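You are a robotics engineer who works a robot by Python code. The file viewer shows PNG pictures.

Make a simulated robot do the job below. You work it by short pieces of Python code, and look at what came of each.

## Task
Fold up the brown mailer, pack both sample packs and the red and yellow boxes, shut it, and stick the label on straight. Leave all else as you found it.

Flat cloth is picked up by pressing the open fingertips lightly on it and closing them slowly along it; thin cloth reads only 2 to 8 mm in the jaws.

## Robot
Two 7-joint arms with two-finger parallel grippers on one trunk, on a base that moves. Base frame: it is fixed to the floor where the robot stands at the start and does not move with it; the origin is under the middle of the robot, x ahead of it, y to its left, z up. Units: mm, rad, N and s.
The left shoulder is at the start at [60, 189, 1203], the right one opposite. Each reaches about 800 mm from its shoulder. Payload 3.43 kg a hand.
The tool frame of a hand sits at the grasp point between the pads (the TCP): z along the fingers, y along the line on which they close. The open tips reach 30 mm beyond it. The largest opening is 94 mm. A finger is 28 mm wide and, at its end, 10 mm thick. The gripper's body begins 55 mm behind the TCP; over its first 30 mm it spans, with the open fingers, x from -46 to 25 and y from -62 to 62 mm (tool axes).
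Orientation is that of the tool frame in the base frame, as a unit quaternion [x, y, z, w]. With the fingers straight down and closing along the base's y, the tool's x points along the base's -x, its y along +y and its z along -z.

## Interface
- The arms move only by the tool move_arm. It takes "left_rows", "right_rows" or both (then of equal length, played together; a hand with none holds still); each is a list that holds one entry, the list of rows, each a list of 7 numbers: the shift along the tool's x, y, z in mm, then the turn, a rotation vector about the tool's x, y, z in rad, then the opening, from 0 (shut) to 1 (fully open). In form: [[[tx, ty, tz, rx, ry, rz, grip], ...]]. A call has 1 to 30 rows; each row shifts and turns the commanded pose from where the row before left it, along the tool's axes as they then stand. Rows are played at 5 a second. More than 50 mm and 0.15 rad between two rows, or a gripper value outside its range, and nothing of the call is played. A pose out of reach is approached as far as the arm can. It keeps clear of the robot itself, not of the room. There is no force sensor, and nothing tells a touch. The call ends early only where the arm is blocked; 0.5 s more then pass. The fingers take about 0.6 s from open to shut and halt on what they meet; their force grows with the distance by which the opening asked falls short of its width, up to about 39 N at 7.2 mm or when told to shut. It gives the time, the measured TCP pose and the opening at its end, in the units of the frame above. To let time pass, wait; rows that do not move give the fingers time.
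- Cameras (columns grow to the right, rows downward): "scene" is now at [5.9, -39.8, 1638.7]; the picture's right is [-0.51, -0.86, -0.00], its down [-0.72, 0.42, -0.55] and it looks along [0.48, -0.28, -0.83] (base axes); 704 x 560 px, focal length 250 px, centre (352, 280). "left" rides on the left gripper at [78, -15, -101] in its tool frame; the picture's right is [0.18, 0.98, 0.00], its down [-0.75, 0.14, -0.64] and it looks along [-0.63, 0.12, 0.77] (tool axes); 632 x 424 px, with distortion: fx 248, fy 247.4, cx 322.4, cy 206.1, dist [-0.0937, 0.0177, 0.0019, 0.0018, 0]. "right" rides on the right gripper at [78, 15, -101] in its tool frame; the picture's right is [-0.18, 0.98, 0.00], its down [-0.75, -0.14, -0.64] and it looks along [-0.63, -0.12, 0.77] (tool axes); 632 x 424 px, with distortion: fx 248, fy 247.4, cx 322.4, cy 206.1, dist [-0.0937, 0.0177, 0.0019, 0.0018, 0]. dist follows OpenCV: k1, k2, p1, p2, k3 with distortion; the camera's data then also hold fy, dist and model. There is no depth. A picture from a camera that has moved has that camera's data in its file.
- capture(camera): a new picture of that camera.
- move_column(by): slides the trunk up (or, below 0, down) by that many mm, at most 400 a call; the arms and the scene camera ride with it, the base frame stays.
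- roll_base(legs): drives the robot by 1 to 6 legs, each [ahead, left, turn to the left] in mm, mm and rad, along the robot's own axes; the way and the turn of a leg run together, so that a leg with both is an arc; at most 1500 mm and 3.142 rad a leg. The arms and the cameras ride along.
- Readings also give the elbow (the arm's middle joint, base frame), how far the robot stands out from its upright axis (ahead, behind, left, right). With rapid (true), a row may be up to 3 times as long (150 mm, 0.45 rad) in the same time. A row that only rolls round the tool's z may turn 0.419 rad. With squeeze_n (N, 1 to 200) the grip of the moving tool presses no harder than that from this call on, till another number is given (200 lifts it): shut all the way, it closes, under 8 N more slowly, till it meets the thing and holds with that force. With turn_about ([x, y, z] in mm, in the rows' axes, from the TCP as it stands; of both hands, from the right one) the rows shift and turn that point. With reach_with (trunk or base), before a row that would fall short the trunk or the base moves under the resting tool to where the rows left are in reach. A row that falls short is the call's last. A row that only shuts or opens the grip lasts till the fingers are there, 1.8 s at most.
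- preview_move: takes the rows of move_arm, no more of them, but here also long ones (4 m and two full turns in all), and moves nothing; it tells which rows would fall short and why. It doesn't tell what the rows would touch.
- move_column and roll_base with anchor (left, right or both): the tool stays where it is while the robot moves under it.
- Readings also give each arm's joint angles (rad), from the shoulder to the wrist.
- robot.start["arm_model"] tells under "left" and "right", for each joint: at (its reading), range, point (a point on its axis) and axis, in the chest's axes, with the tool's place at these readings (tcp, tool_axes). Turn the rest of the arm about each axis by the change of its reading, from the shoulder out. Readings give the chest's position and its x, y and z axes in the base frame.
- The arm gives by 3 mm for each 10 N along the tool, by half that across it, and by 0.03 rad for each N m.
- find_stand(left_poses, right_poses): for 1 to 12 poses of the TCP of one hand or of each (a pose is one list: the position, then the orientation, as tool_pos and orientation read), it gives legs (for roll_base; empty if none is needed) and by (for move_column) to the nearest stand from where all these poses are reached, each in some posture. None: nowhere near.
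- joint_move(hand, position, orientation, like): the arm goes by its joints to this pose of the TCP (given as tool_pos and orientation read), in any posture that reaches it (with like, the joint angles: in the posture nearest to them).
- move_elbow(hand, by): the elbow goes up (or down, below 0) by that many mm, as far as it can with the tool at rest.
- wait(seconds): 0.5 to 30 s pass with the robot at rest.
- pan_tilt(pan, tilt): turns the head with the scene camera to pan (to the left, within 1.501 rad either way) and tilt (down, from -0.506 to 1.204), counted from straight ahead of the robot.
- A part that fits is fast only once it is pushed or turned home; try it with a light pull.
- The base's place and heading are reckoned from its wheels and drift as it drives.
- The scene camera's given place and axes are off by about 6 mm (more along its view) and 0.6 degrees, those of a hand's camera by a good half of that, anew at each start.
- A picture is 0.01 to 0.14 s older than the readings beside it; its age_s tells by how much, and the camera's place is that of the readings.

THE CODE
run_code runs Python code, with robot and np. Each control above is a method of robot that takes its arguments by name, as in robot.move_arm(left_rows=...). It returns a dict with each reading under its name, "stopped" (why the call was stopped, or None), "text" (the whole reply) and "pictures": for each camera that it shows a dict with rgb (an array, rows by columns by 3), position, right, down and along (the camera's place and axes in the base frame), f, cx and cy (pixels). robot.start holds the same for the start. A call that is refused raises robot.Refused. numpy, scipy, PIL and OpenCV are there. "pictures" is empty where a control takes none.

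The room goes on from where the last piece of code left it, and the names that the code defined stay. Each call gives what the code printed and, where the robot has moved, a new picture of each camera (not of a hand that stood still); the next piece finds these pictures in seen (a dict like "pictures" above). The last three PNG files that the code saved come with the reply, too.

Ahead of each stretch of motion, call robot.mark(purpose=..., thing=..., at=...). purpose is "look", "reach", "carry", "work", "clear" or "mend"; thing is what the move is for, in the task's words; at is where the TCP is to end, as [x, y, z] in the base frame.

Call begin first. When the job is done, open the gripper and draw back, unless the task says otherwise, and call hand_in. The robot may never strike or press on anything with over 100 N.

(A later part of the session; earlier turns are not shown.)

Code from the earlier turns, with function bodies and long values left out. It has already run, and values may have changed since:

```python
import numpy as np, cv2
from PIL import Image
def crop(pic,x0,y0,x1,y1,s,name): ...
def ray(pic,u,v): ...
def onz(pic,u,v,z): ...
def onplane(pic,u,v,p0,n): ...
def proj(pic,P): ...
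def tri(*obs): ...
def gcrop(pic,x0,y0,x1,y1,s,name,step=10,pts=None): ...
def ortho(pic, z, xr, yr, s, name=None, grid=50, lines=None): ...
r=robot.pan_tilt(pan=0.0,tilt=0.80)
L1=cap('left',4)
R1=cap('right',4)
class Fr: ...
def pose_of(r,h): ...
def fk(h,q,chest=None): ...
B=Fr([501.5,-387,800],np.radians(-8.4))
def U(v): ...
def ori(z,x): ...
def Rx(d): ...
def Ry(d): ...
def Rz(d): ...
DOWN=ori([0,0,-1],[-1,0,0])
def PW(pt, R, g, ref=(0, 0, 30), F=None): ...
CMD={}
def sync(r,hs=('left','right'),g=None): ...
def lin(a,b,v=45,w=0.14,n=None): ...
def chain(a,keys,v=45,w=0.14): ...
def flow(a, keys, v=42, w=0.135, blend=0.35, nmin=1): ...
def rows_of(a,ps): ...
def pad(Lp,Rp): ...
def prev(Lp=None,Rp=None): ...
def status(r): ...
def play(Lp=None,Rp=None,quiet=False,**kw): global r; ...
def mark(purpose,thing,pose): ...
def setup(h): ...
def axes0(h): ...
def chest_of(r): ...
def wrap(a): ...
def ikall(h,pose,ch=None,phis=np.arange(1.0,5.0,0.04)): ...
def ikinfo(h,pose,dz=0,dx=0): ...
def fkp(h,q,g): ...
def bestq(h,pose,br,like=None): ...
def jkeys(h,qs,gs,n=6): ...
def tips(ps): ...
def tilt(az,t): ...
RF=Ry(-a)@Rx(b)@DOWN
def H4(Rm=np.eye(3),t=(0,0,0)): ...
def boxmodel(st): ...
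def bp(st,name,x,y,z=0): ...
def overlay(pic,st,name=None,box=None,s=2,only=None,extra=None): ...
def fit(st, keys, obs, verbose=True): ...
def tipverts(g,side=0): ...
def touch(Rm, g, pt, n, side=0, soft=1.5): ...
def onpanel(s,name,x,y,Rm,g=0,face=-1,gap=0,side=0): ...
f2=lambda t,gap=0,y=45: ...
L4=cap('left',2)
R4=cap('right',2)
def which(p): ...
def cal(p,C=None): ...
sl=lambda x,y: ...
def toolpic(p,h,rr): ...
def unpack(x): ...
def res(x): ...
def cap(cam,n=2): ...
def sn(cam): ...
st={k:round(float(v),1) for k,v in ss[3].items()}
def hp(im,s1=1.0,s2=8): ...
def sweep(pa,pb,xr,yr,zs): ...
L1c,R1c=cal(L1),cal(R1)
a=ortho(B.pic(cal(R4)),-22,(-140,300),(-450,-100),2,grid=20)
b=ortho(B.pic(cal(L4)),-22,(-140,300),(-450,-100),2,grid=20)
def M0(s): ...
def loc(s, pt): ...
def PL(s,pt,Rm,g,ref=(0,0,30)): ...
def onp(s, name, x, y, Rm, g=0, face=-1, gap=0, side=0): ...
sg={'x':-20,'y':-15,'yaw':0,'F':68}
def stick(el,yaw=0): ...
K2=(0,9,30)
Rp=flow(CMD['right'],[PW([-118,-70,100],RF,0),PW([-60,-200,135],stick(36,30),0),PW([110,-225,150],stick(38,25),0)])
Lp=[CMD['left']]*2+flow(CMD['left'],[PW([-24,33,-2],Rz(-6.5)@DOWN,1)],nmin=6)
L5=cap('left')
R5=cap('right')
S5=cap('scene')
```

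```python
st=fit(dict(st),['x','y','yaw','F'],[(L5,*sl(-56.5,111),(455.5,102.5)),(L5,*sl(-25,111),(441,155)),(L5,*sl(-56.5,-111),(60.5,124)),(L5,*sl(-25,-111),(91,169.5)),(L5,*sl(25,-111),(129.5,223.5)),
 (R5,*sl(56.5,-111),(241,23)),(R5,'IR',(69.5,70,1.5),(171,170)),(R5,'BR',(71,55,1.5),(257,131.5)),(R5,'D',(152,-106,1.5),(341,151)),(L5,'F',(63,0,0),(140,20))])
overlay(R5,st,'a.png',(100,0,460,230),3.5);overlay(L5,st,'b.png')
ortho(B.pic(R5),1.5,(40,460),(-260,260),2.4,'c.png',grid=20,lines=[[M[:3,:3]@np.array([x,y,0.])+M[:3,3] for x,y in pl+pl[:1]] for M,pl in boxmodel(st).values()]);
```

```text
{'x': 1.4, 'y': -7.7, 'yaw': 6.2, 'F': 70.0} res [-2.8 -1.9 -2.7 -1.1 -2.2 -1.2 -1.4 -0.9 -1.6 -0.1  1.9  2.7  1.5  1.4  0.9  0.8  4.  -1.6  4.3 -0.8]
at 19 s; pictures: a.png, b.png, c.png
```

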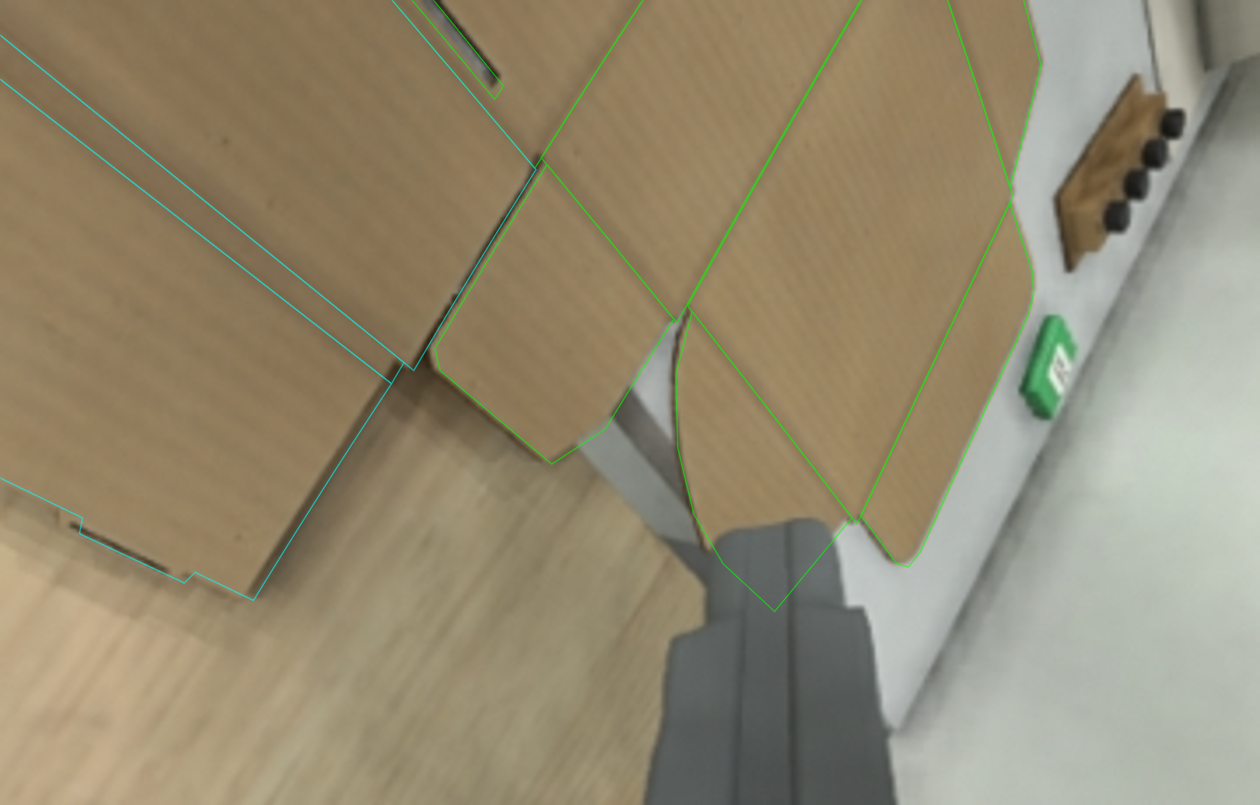

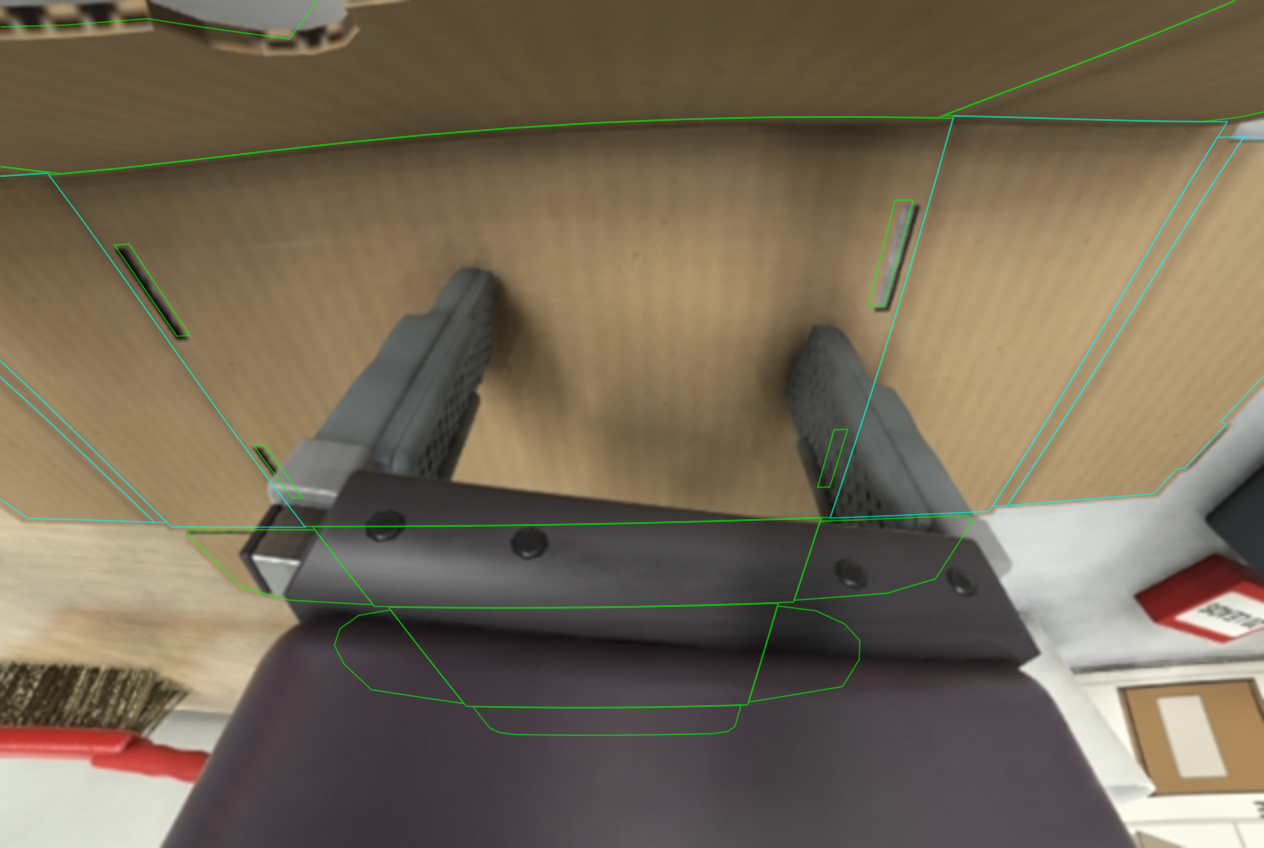

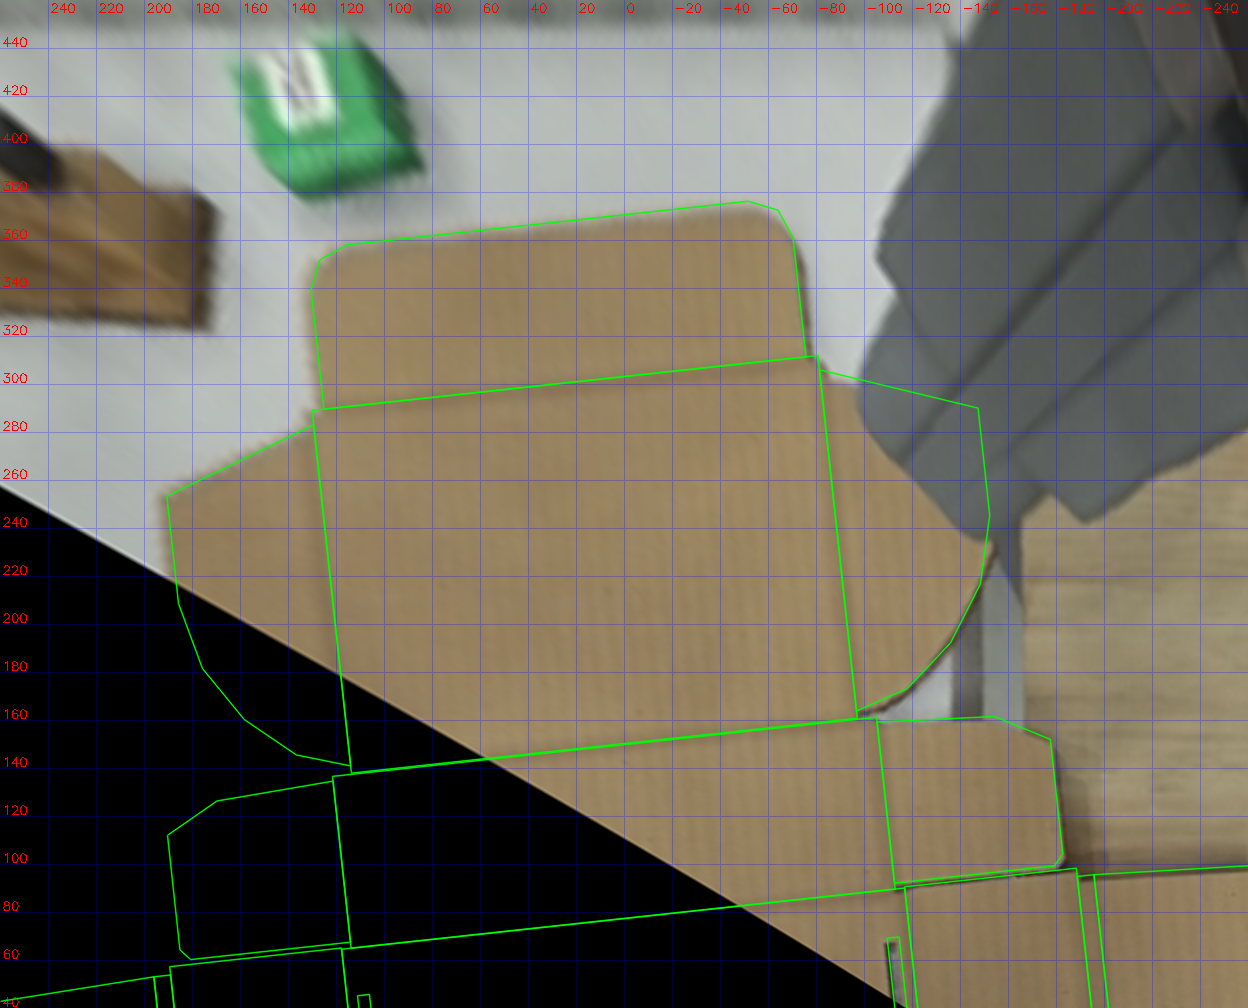

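```python
def ride(r0,r1,hs):
    c0,A0=chest_of(r0);c1,A1=chest_of(r1)
    for h in hs:
        p,Rm=pose_of(r1,h);CMD[h]=(p,Rm,CMD[h][2])
robot.mark(purpose='reach',thing='brown mailer: back wall',at=[round(float(x),1) for x in B.w([170,-150,70])])
r0=r;r=robot.roll_base(legs=[[35,33,0.108]],anchor='left');print(r['text'])
r=robot.move_column(by=-95,anchor='left');print(r['text'])
```

```text
time: 21.1
left_tool_pos: [482.9, -352.3, 833.0]
left_orientation: [0.131, 0.991, 0.0, 0.0]
left_width: 94.1
left_joint angles: [-0.616, 0.988, 0.346, 1.541, 0.002, 0.265, 0.377]
left_elbow: [396.6, -288.1, 1289.3]
right_tool_pos: [631.9, -558.7, 968.8]
right_orientation: [0.214, 0.872, 0.427, 0.103]
right_width: 0.0
right_joint angles: [0.461, 0.937, 0.3, 1.375, -1.946, -1.012, 2.208]
right_elbow: [408.9, -623.2, 1314.3]
trunk travel left (down, up): [-771.0, 219.0]
robot x, y, heading: [97.9, -299.6, -0.026]
stands out: [565.0, 251.0, 279.0, 444.0]
chest position: [96.9, -300.4, 1199.2]
chest axes: [[0.9997, -0.0243, -0.0009], [0.0243, 0.9997, 0.0012], [0.0009, -0.0012, 1.0]]
head pan, tilt: [-0.002, 0.799]
time: 23.3
left_tool_pos: [483.2, -352.4, 833.5]
left_orientation: [0.131, 0.991, 0.0, 0.0]
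left_width: 94.1
left_joint angles: [-0.616, 0.712, 0.347, 1.669, -0.002, 0.41, 0.379]
left_elbow: [370.1, -266.1, 1272.5]
right_tool_pos: [630.8, -559.0, 873.3]
right_orientation: [0.214, 0.872, 0.427, 0.103]
right_width: 0.0
right_joint angles: [0.459, 0.918, 0.344, 1.347, -1.948, -1.014, 2.211]
right_elbow: [405.4, -625.2, 1218.2]
trunk travel left (down, up): [-676.0, 314.0]
robot x, y, heading: [97.7, -299.8, -0.026]
stands out: [566.0, 251.0, 279.0, 443.0]
chest position: [97.5, -301.7, 1105.0]
chest axes: [[0.9997, -0.0248, -0.002], [0.0248, 0.9997, 0.0013], [0.0019, -0.0014, 1.0]]
head pan, tilt: [-0.002, 0.799]
at 23 s; pictures: scene, right
```

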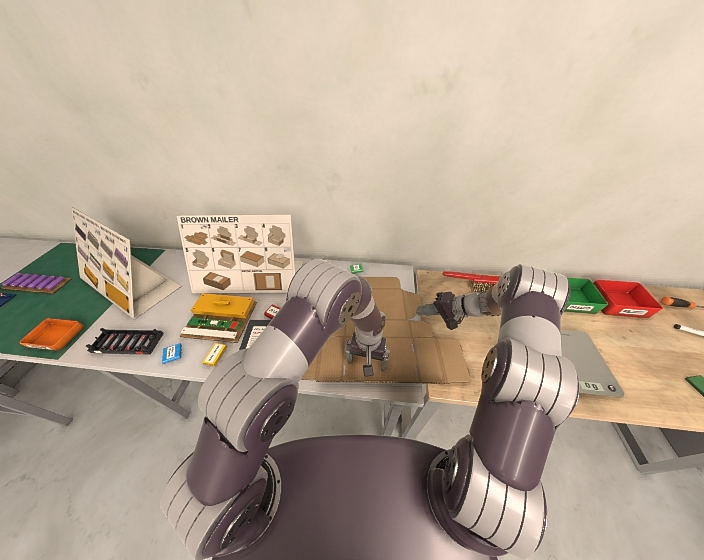

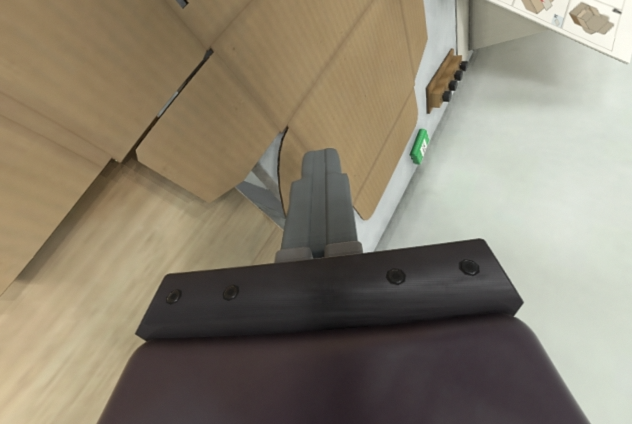

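```python
sync(r,['right'])
R6=cap('right');L6=cap('left')
st=fit(dict(st),['x','y','yaw'],[(R6,*sl(56.5,-111),(184,7)),(R6,'BR',(71,55,1.5),(208,201)),(R6,'OR',(72,77,1.5),(117,163)),(R6,'B',(72,-114,1.5),(280,131))])
overlay(R6,st,'a.png');overlay(L6,st,'b.png')
RH=Ry(-25)@DOWN
hold=lambda z:PL(st,[-42,0,z],RH,1,(10,0,30))
c=CMD['left'];up=(c[0]+[0,0,16],c[1],1)
Lp=flow(c,[up,hold(16),hold(6)],nmin=7)
Rp=flow(CMD['right'],[PL(st,[228,-190,30],stick(38,15),0,K2),PL(st,[232,-184,2],stick(38,15),0,K2)],nmin=len(Lp))
print(tips(Lp),tips(Rp));prev(Lp,Rp)
```

```text
{'x': -0.7, 'y': -8.4, 'yaw': 5.6} res [-1.2 -0.8  1.1  2.1  0.5 -1.5  0.6  1.1]
[[-24.7  29.5  11.4]
 [-26.   22.7  14.9]
 [-27.6  15.1  15.8]
 [-29.2   7.5  16.8]
 [-30.8   0.1  18. ]
 [-32.4  -6.9  18.1]
 [-33.5 -11.6  10.2]] [[ 175.9 -138.3   49.1]
 [ 191.  -147.7   43.2]
 [ 206.1 -157.1   37.4]
 [ 221.3 -166.6   31.6]
 [ 234.  -173.5   23.4]
 [ 244.1 -177.6   12.6]
 [ 247.2 -174.3   -5.1]]
preview 7 rows: right hand would fall short: row 6, 7 (row 6: the arm is stretched; short by 5.0 mm and 0.0 rad; the last pose is in reach with the trunk moved by -50.0 mm; with reach_with the robot looks for a place from which the rows are in reach)
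at 23 s; pictures: scene, a.png, b.png
```

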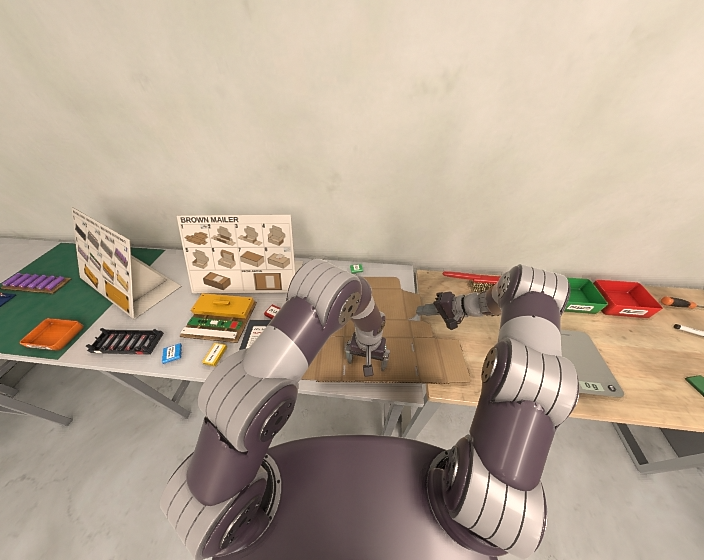

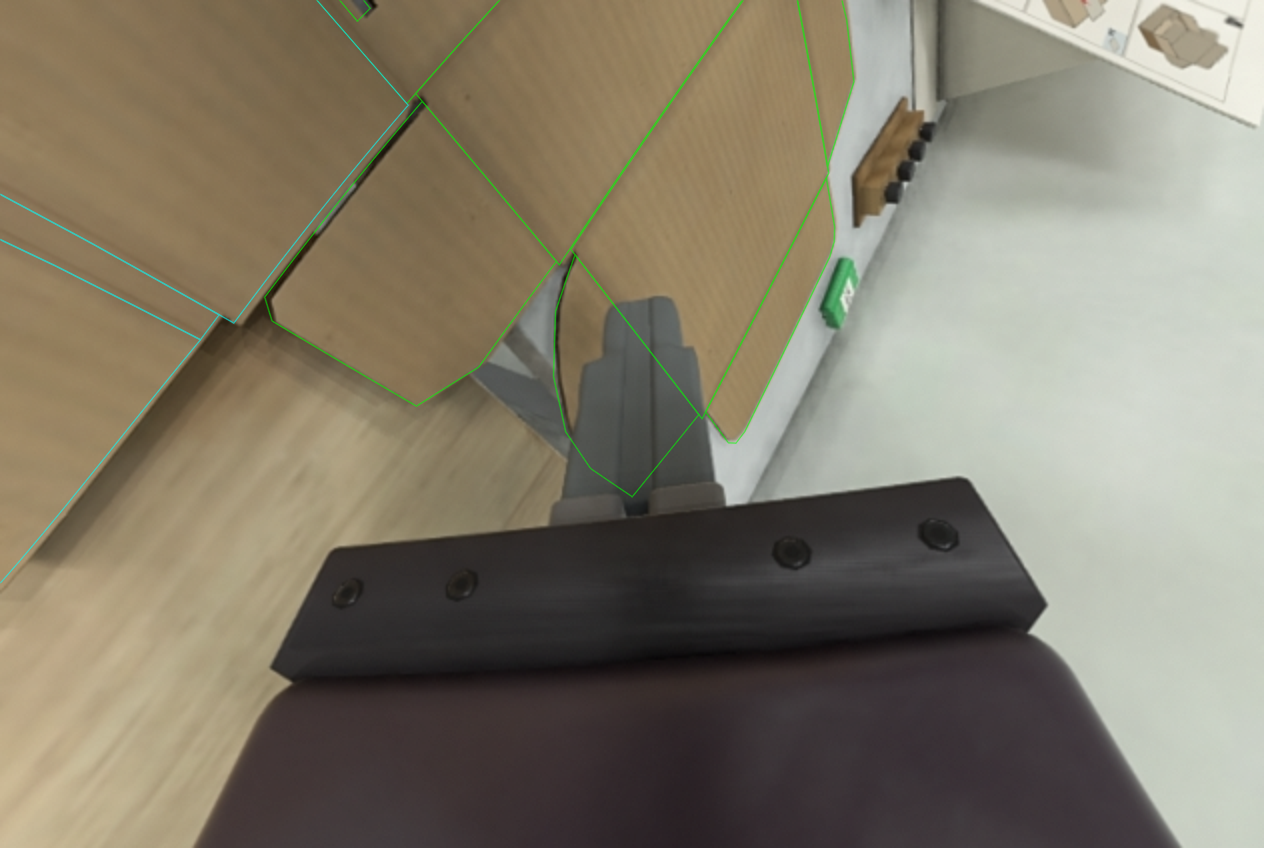

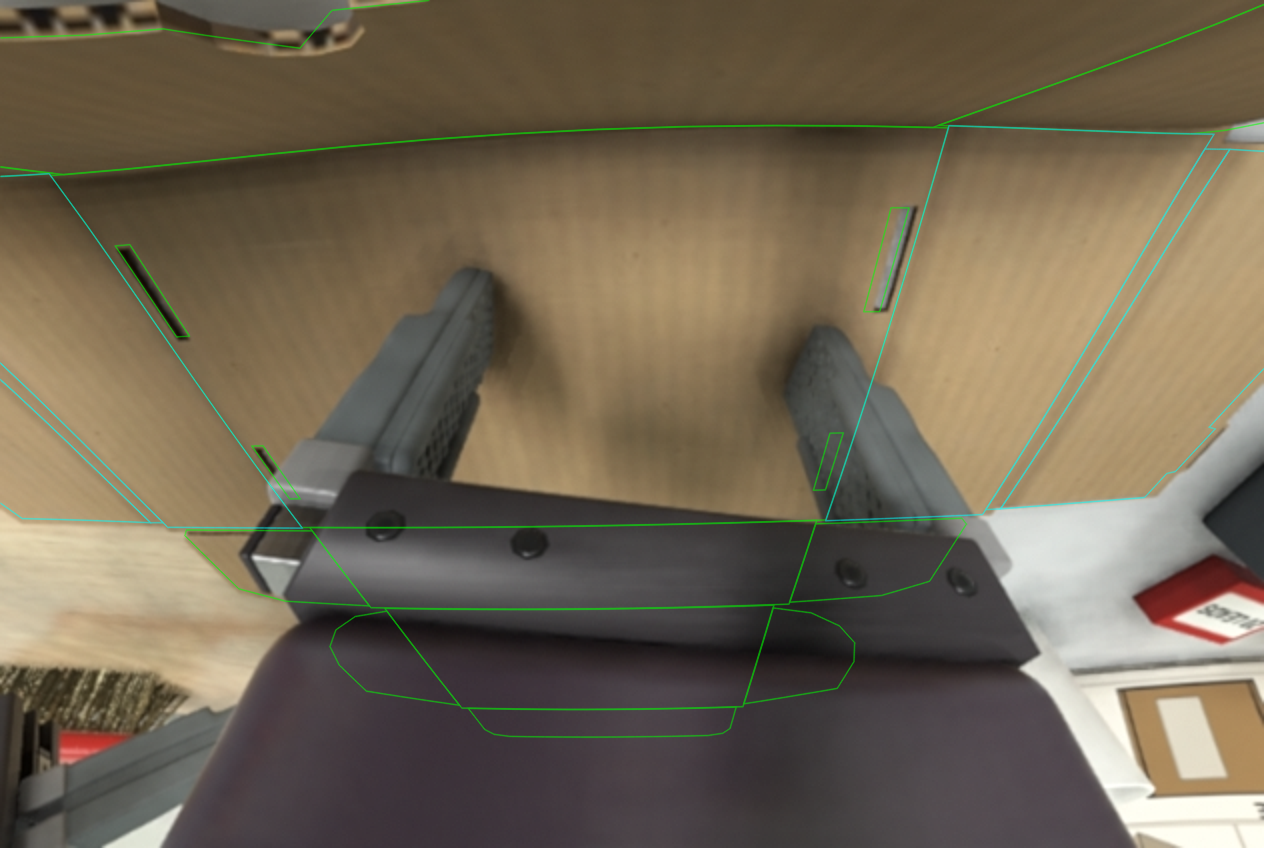

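```python
st.update(x=0.0,y=-7.8,yaw=5.8)
Rp=flow(CMD['right'],[PL(st,[212,-188,28],stick(38,28),0,K2),PL(st,[217,-180,-3],stick(38,28),0,K2)],nmin=len(Lp))
prev(Lp,Rp)
ikinfo('right',PL(st,[222,-165,-5.5],stick(38,28),0,K2))
mark('reach','brown mailer: lid wing, to lift the back wall',Rp[-1])
play(Lp,Rp)
R7=cap('right');L7=cap('left')
overlay(R7,st,'a.png',(150,50,480,300),3.5);overlay(L7,st,'b.png');
```

```text
preview 7 rows: every row is in reach
   A none
   B margin 0.53 [ 0.46  1.41  0.07  0.91 -2.03 -1.07  2.45] phi 2.12..2.40
left tip [-33.9 -11.   16.2] err [-0.3  0.5  6. ] rot [ 0.2  0.2 -0.1] w 94.1 q [-0.904, 0.229, 1.127, 1.351, -1.169, 0.361, 1.976]
right tip [ 232.  -169.5  -10.1] err [-0.2  0.6 -0.1] rot [ 0.1 -0.4 -0.2] w 0.0 q [0.489, 1.37, 0.143, 0.88, -2.042, -1.089, 2.438]
t 25.8 chest z 1105.1 stopped None
at 26 s; pictures: scene, right, left, a.png, b.png
```

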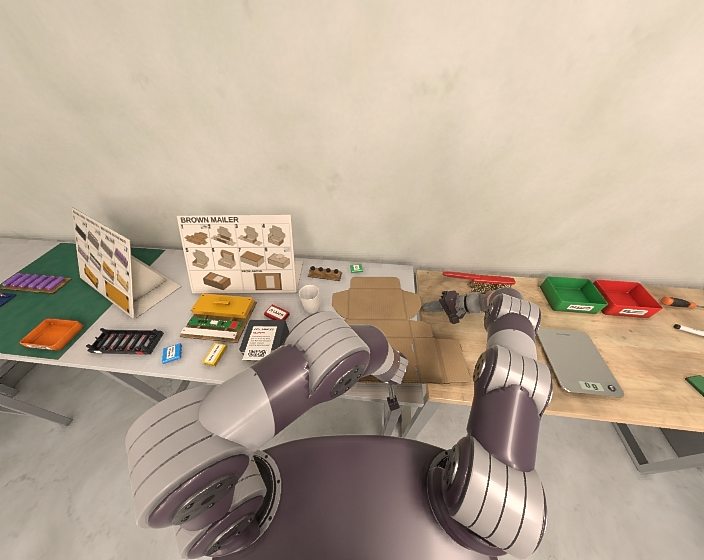

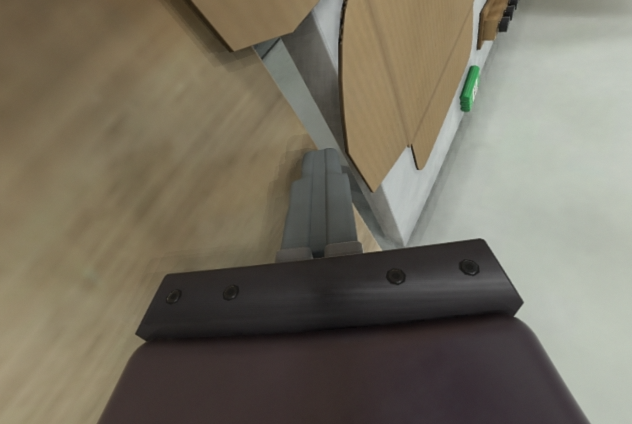

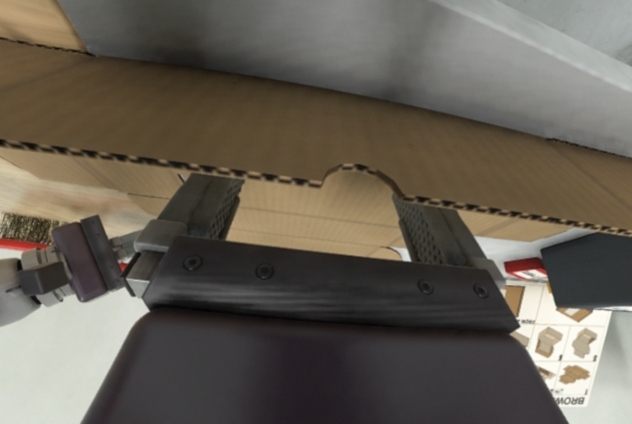

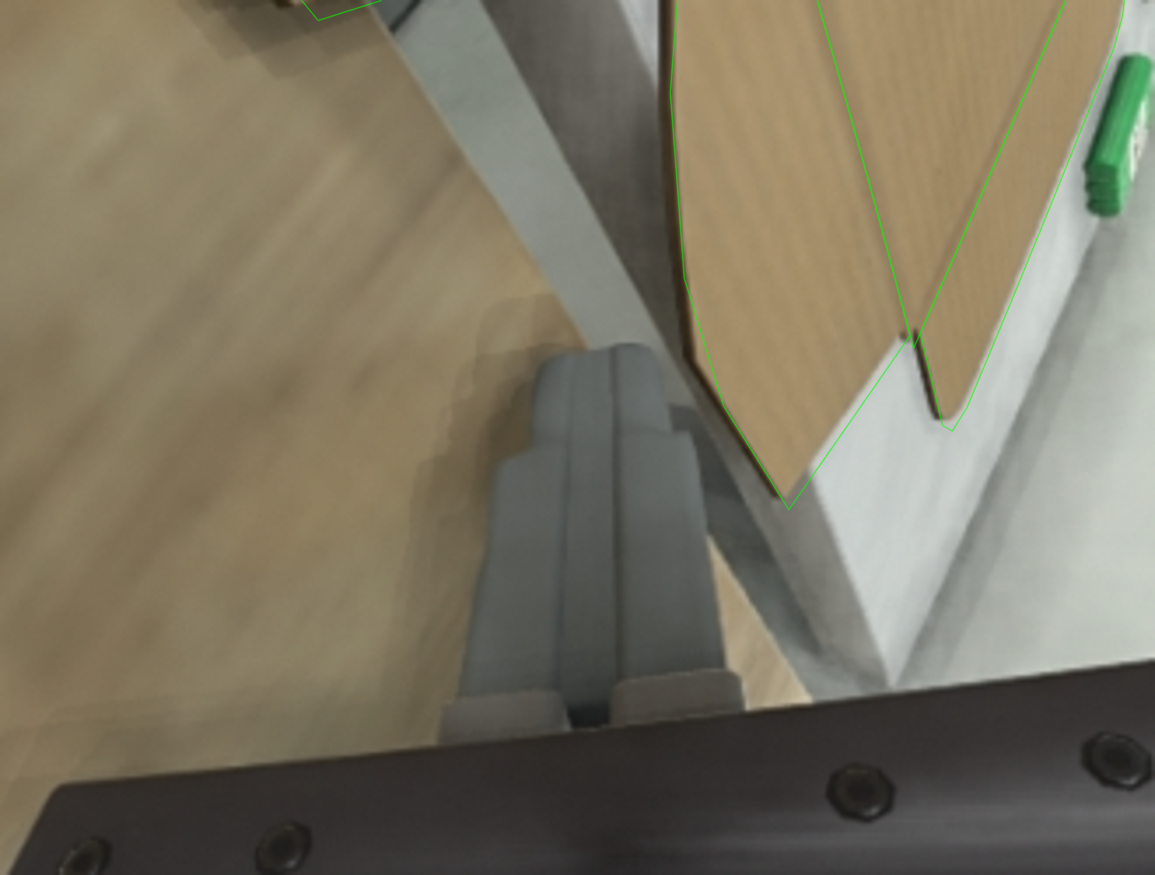

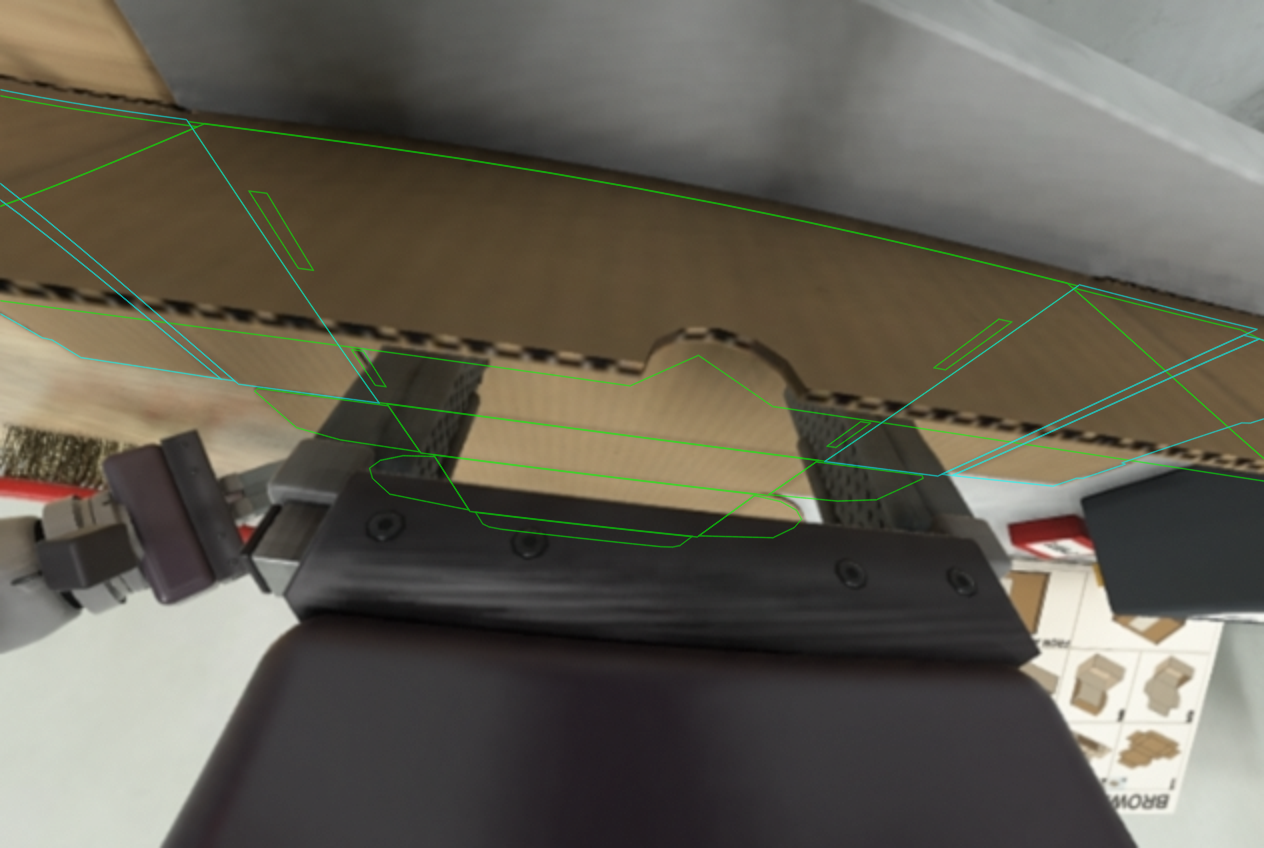

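```python
c=CMD['left'];CMD['left']=(c[0]+[0,0,5.7],c[1],1)
Lp=lin(CMD['left'],hold(2),n=1)+[hold(-5)]
Rp=[PL(st,[219,-176,-6],stick(38,28),0,K2),PL(st,[223,-166,-6.5],stick(38,28),0,K2),PL(st,[224,-163,-5],stick(38,28),0,K2),PL(st,[224,-160,6],stick(36,28),0,K2),PL(st,[223,-156,22],stick(30,28),0,K2),PL(st,[221,-151,40],stick(23,28),0,K2)]
prev(Lp,Rp)
mark('work','brown mailer: lift the lid and back wall',Rp[-1])
play(Lp,Rp)
R8=cap('right');S8=cap('scene')
overlay(R8,dict(st,B=5,WR=20),'a.png');overlay(S8,dict(st,B=5,WR=20),'b.png',(300,250,490,400),6);
```

```text
preview 6 rows: every row is in reach
left tip [-32.1 -11.5   8.7] err [ 0.6 -0.4  9.4] rot [-0.  -0.3  0.1] w 94.0 q [-0.906, 0.243, 1.159, 1.307, -1.192, 0.365, 2.007]
right tip [ 233.1 -139.5   32.6] err [-0.8 -0.4  1.1] rot [-0.2  0.2 -0.3] w 0.0 q [0.489, 1.353, 0.182, 0.908, -1.824, -1.244, 2.318]
t 27.3 chest z 1106.0 stopped None
at 27 s; pictures: scene, right, left, a.png, b.png
```

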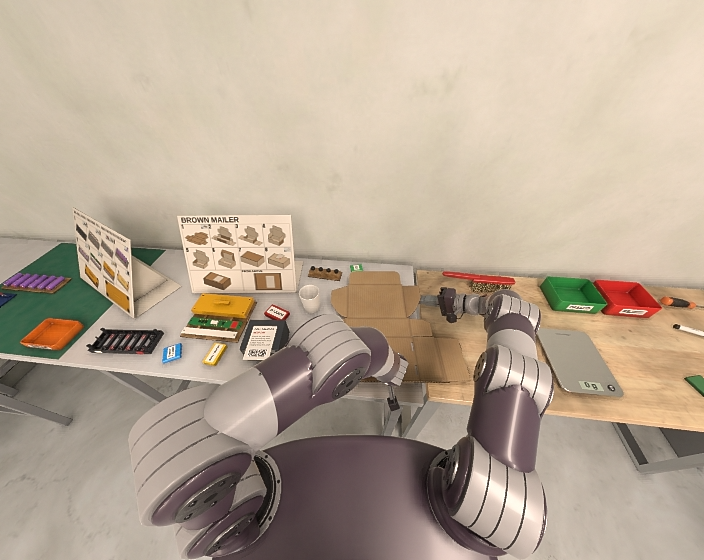

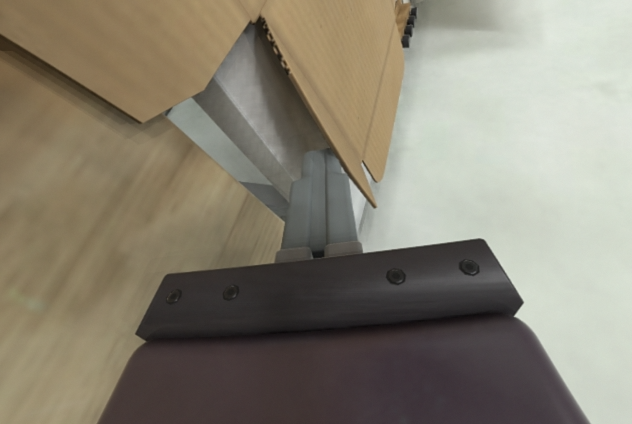

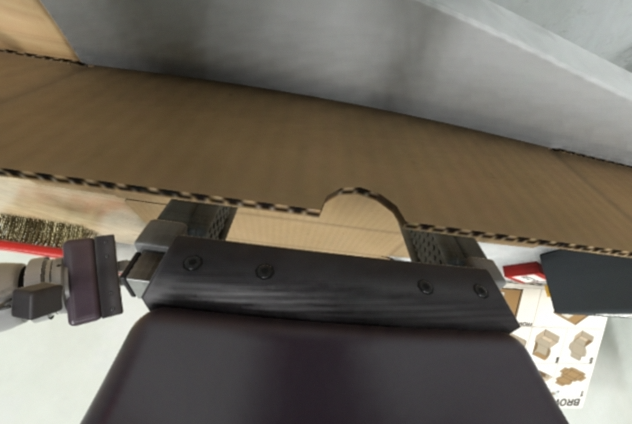

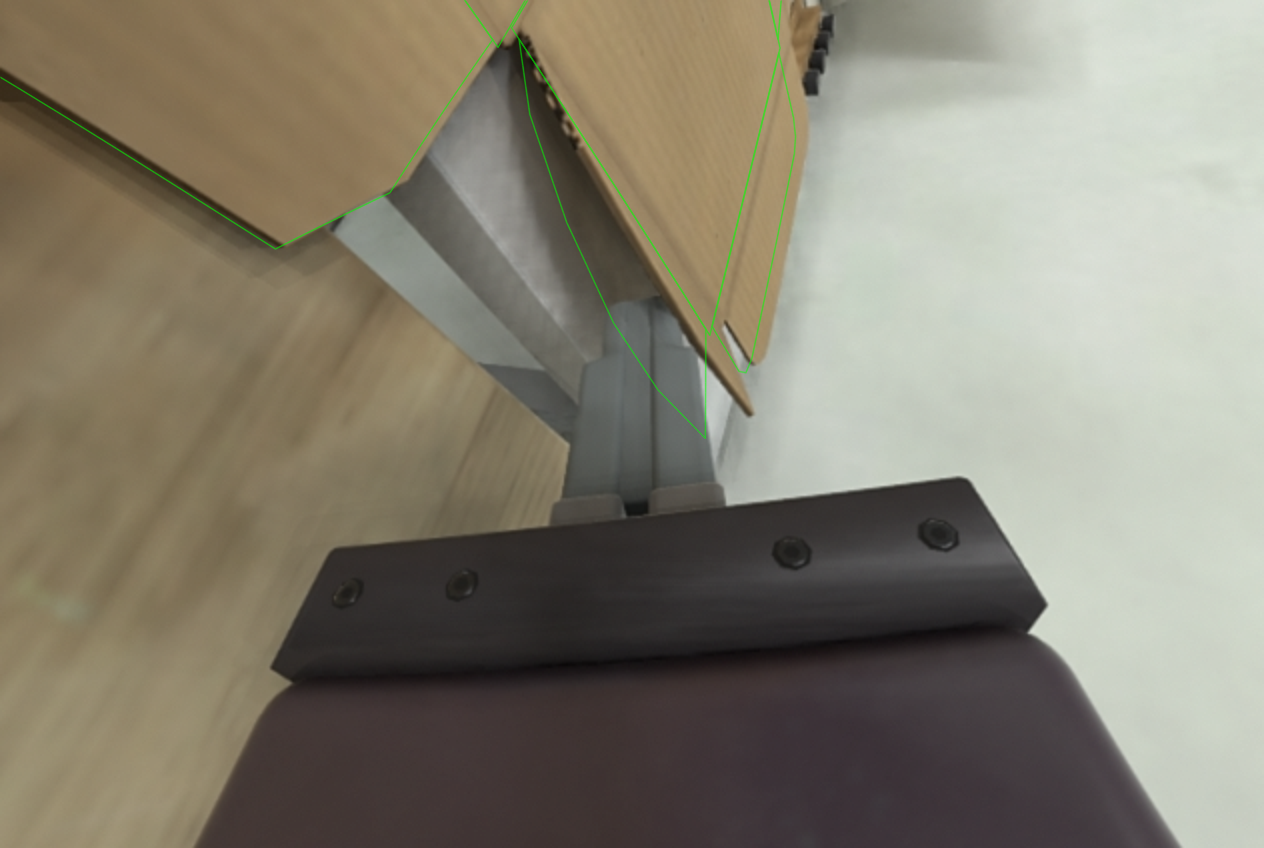

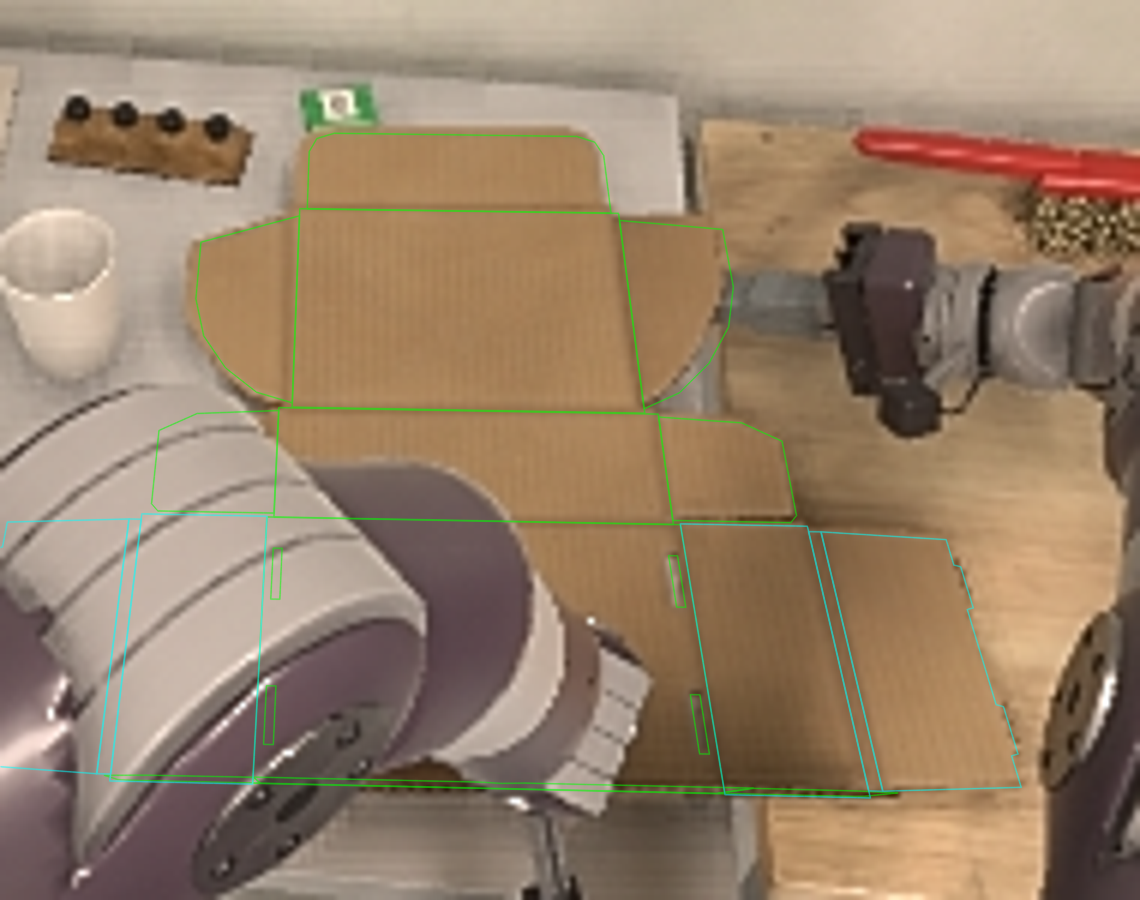

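```python
s8=fit(dict(st,B=5,D=2,WR=30),['B','D','WR'],[(R8,'BR',(71,55,1.5),(141,121)),(R8,'WR',(64,123,0),(376,207)),(R8,'D',(152,-106,1.5),(362,160)),(R8,'D',(0,-106,1.5),(261,17))])
from matplotlib.path import Path as MP
_PS={}
def panelpts(name,pl):
    if name not in _PS:
        pl=np.array(pl,float);E=np.vstack([np.linspace(pl[i],pl[(i+1)%len(pl)],int(np.linalg.norm(pl[i]-pl[(i+1)%len(pl)])/2.5)+2) for i in range(len(pl))])
        g=np.mgrid[pl[:,0].min():pl[:,0].max():4,pl[:,1].min():pl[:,1].max():4].reshape(2,-1).T
        _PS[name]=np.vstack([E,g[MP(pl).contains_points(g)]])
    return _PS[name]
def sdbox(Pt,lo,hi):
    c=(np.array(lo)+hi)/2;q=np.abs(Pt-c)-(np.array(hi)-lo)/2
    return np.linalg.norm(np.maximum(q,0),axis=1)+np.minimum(q.max(1),0)
def handparts(h,g):
    hh=g*47;cy=-15 if h=='left' else 15
    return {'tip+':((-11,hh,0),(11,hh+9.5,30)),'tip-':((-11,-hh-9.5,0),(11,-hh,30)),'fin+':((-14,hh,-55),(14,hh+13.5,1)),'fin-':((-14,-hh-13.5,-55),(14,-hh,1)),
      'body':((-25,-50,-115),(25,50,-55)),'motor':((-46,-22,-105),(-25,22,-58)),'wrist':((-38,-38,-250),(38,38,-115)),'cam':((70,cy-16,-127),(102,cy+16,-92)),'arm':((38,cy-8,-130),(80,cy+8,-115))}
def clear(h,pose,s,thr=4,skip=()):
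    p=B.b(pose[0]);Rm=B.R.T@pose[1];out=[]
    parts=handparts(h,pose[2])
    for k,(M,pl) in boxmodel(s).items():
        if k.startswith('slot') or k in skip: continue
        Q=panelpts(k,pl);Q=(Q@M[:3,:2].T+M[:3,3]-p)@Rm
        for pn,(lo,hi) in parts.items():
            d=sdbox(Q,lo,hi).min()-1.5
            if d<thr: out.append('%s/%s %.0f'%(k,pn,d))
    for pn,(lo,hi) in parts.items():
        V=np.array([[x,y,z] for x in(lo[0],hi[0]) for y in(lo[1],hi[1]) for z in(lo[2],hi[2])])@Rm.T+p
        fl=np.where(V[:,0]<-128,-999,np.where(V[:,1]<-137,-21,0));d=(V[:,2]-fl).min()
        if d<thr: out.append('bench/%s %.0f'%(pn,d))
    return out
plan=[(30,118,14,18),(44,97,13,12),(60,82,14,6),(76,70,16,2),(91,63,18,0),(105,60,21,0),(118,59,24,0),(130,58,27,0),(141,58,30,0),(151,58,32,0),(160,58,34,0)]
bk=lambda t,rr,el,yw,gap=0:onp(dict(st,B=t),'B',rr,-96,stick(el,yw),gap=gap)
for q in plan: print(q,clear('right',bk(*q),dict(st,B=q[0]),2))
for t in(120,130,140): print(t,clear('left',hold(3),dict(st,B=t),2,skip=('base',)))
Rp=[PL(st,[214,-128,46],stick(17,25),0,K2),PL(st,[201,-104,54],stick(15,22),0,K2)]+[bk(*q) for q in plan]
print(tips(Rp));prev(None,Rp)
```

```text
{'B': 5.7, 'D': 0.4, 'WR': 35.5} res [-0.8  2.3  2.1  4.1 -2.3  7.3 -2.  -5.1]
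Traceback (most recent call last):
  File "code34", line 3, in <module>
    from matplotlib.path import Path as MP
ModuleNotFoundError: No module named 'matplotlib'
at 27 s; pictures: none, as the robot has not moved
```

```python
_PS={}
def panelpts(name,pl):
    if name not in _PS:
        pl=np.array(pl,float);E=np.vstack([np.linspace(pl[i],pl[(i+1)%len(pl)],int(np.linalg.norm(pl[i]-pl[(i+1)%len(pl)])/2.5)+2) for i in range(len(pl))])
        g=np.mgrid[pl[:,0].min():pl[:,0].max():4,pl[:,1].min():pl[:,1].max():4].reshape(2,-1).T
        ins=np.array([cv2.pointPolygonTest(pl.astype('f4'),(float(x),float(y)),False)>0 for x,y in g])
        _PS[name]=np.vstack([E,g[ins]])
    return _PS[name]
def sdbox(Pt,lo,hi):
    c=(np.array(lo)+hi)/2;q=np.abs(Pt-c)-(np.array(hi)-lo)/2
    return np.linalg.norm(np.maximum(q,0),axis=1)+np.minimum(q.max(1),0)
def handparts(h,g):
    hh=g*47;cy=-15 if h=='left' else 15
    return {'tip+':((-11,hh,0),(11,hh+9.5,30)),'tip-':((-11,-hh-9.5,0),(11,-hh,30)),'fin+':((-14,hh,-55),(14,hh+13.5,1)),'fin-':((-14,-hh-13.5,-55),(14,-hh,1)),
      'body':((-25,-50,-115),(25,50,-55)),'motor':((-46,-30,-105),(-25,30,-58)),'wrist':((-38,-38,-250),(38,38,-115)),'cam':((70,cy-16,-127),(102,cy+16,-92)),'arm':((38,cy-8,-130),(80,cy+8,-115))}
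def clear(h,pose,s,thr=4,skip=()):
    p=B.b(pose[0]);Rm=B.R.T@pose[1];out=[]
    parts=handparts(h,pose[2])
    for k,(M,pl) in boxmodel(s).items():
        if k.startswith('slot') or k in skip: continue
        Q=panelpts(k,pl);Q=(Q@M[:3,:2].T+M[:3,3]-p)@Rm
        for pn,(lo,hi) in parts.items():
            d=sdbox(Q,lo,hi).min()-1.5
            if d<thr: out.append('%s/%s %.0f'%(k,pn,d))
    for pn,(lo,hi) in parts.items():
        V=np.array([[x,y,z] for x in(lo[0],hi[0]) for y in(lo[1],hi[1]) for z in(lo[2],hi[2])])@Rm.T+p
        fl=np.where(V[:,0]<-128,-999,np.where(V[:,1]<-137,-21,0));d=(V[:,2]-fl).min()
        if d<thr: out.append('bench/%s %.0f'%(pn,d))
    return out
plan=[(30,118,14,18),(44,97,13,12),(60,82,14,6),(76,70,16,2),(91,63,18,0),(105,60,21,0),(118,59,24,0),(130,58,27,0),(141,58,30,0),(151,58,32,0),(160,58,34,0)]
bk=lambda t,rr,el,yw,gap=0:onp(dict(st,B=t),'B',rr,-96,stick(el,yw),gap=gap)
for q in plan: print(q,clear('right',bk(*q),dict(st,B=q[0]),2))
for t in(120,130,140): print(t,clear('left',hold(3),dict(st,B=t),2,skip=('base',)))
Rp=[PL(st,[214,-128,46],stick(17,25),0,K2),PL(st,[201,-104,54],stick(15,22),0,K2)]+[bk(*q) for q in plan]
print(tips(Rp));prev(None,Rp)
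```

```text
(30, 118, 14, 18) ['D/tip+ -5', 'D/tip- 1', 'WR/tip+ -6', 'WR/tip- -2', 'WR/fin+ -7', 'WR/fin- -8']
(44, 97, 13, 12) ['BR/body -5', 'D/tip+ -4', 'D/tip- 1', 'WR/tip+ -6', 'WR/tip- -2', 'WR/fin+ -8', 'WR/fin- -7']
(60, 82, 14, 6) ['BR/fin- -1', 'BR/body -1', 'D/tip+ -3', 'D/tip- 1', 'WR/tip+ -5', 'WR/tip- -2', 'WR/fin+ -8', 'WR/fin- -2', 'WR/body 1']
(76, 70, 16, 2) ['B/tip+ -1', 'B/tip- -1', 'BR/tip+ 1', 'BR/tip- -1', 'BR/fin- -4', 'BR/body 1', 'D/tip+ -2', 'D/tip- 1', 'WR/tip+ -3', 'WR/fin+ -7', 'WR/body -4']
(91, 63, 18, 0) ['B/tip+ -1', 'B/tip- -1', 'BR/tip+ -1', 'BR/tip- -1', 'BR/fin+ 1', 'BR/fin- -4', 'BR/body 1', 'D/tip+ -1', 'WR/tip+ -1', 'WR/fin+ -4', 'WR/body -5']
(105, 60, 21, 0) ['B/tip+ 1', 'B/tip- -1', 'BR/tip- 0', 'BR/fin- -2']
(118, 59, 24, 0) ['B/tip- -0', 'BR/tip- 2', 'BR/fin- 0']
(130, 58, 27, 0) ['B/tip- -0']
(141, 58, 30, 0) ['B/tip- 0']
(151, 58, 32, 0) ['B/tip- -1']
(160, 58, 34, 0) ['B/tip- -0']
120 []
130 ['D/motor -1', 'D/wrist -1', 'T/wrist -18']
140 ['D/body -14', 'D/motor -5', 'D/wrist -9', 'T/wrist -30']
[[ 225.  -116.    37.4]
 [ 209.8  -93.2   45.3]
 [ 194.   -84.6   49.2]
 [ 164.9  -87.5   58.8]
 [ 138.7  -90.2   65.5]
 [ 115.3  -92.6   66.3]
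 [  96.3  -94.5   64.7]
 [  83.1  -95.9   62.9]
 [  70.5  -97.1   60.2]
 [  59.4  -98.3   54.9]
 [  49.4  -99.3   48.5]
 [  41.4 -100.1   40.7]
 [  35.5 -100.7   32.2]]
preview 13 rows: every row is in reach
at 27 s; pictures: scene
```

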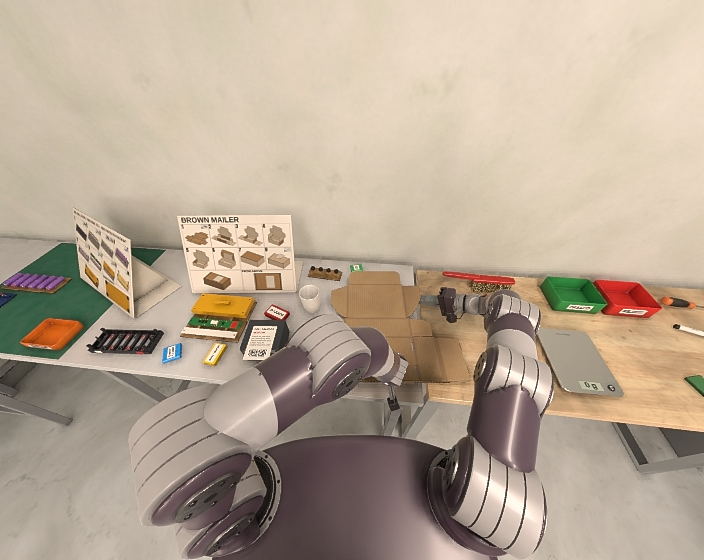

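```python
plan=[(29,122,12,17),(42,106,9,10),(57,90,8,4),(73,76,8,0),(89,66,9,0),(104,61,15,0),(118,59,22,0),(130,58,27,0),(141,58,30,0),(151,58,32,0),(160,58,34,0)]
bk=lambda t,rr,el,yw,gap=0:onp(dict(st,B=t),'B',rr,-98,stick(el,yw),gap=gap)
for q in plan[:7]: print(q,[x for x in clear('right',bk(*q),dict(st,B=q[0]),2) if 'tip' not in x and 'fin' not in x])
Rp=[PL(st,[216,-135,45],stick(18,26),0,K2),PL(st,[209,-116,50],stick(16,24),0,K2),PL(st,[198,-100,55],stick(14,21),0,K2)]+[bk(*q) for q in plan[:6]]
prev(None,Rp)
mark('work','brown mailer: back wall',Rp[-1])
play(None,Rp)
R9=cap('right');S9=cap('scene');L9=cap('left')
overlay(R9,dict(st,B=104,WR=10),'a.png');overlay(S9,dict(st,B=104,WR=10),'b.png',(300,250,490,400),6);overlay(L9,dict(st,B=104,WR=10),'c.png');
```

```text
(29, 122, 12, 17) []
(42, 106, 9, 10) []
(57, 90, 8, 4) ['BR/body -2']
(73, 76, 8, 0) ['BR/body -0']
(89, 66, 9, 0) ['BR/body -1']
(104, 61, 15, 0) ['BR/body 2']
(118, 59, 22, 0) []
preview 9 rows: every row is in reach
left tip [-32.2 -11.5   8.7] err [ 0.5 -0.4  9.4] rot [-0.  -0.3  0.1] w 94.0 q [-0.906, 0.244, 1.157, 1.307, -1.19, 0.367, 2.005]
right tip [ 83.3 -96.6  64.4] err [-0.7  1.1  0.5] rot [0.  0.1 0.1] w 0.0 q [0.494, 1.169, 0.325, 1.134, -2.108, -1.56, 2.025]
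t 30.2 chest z 1106.0 stopped None
at 30 s; pictures: scene, right, a.png, b.png, c.png
```

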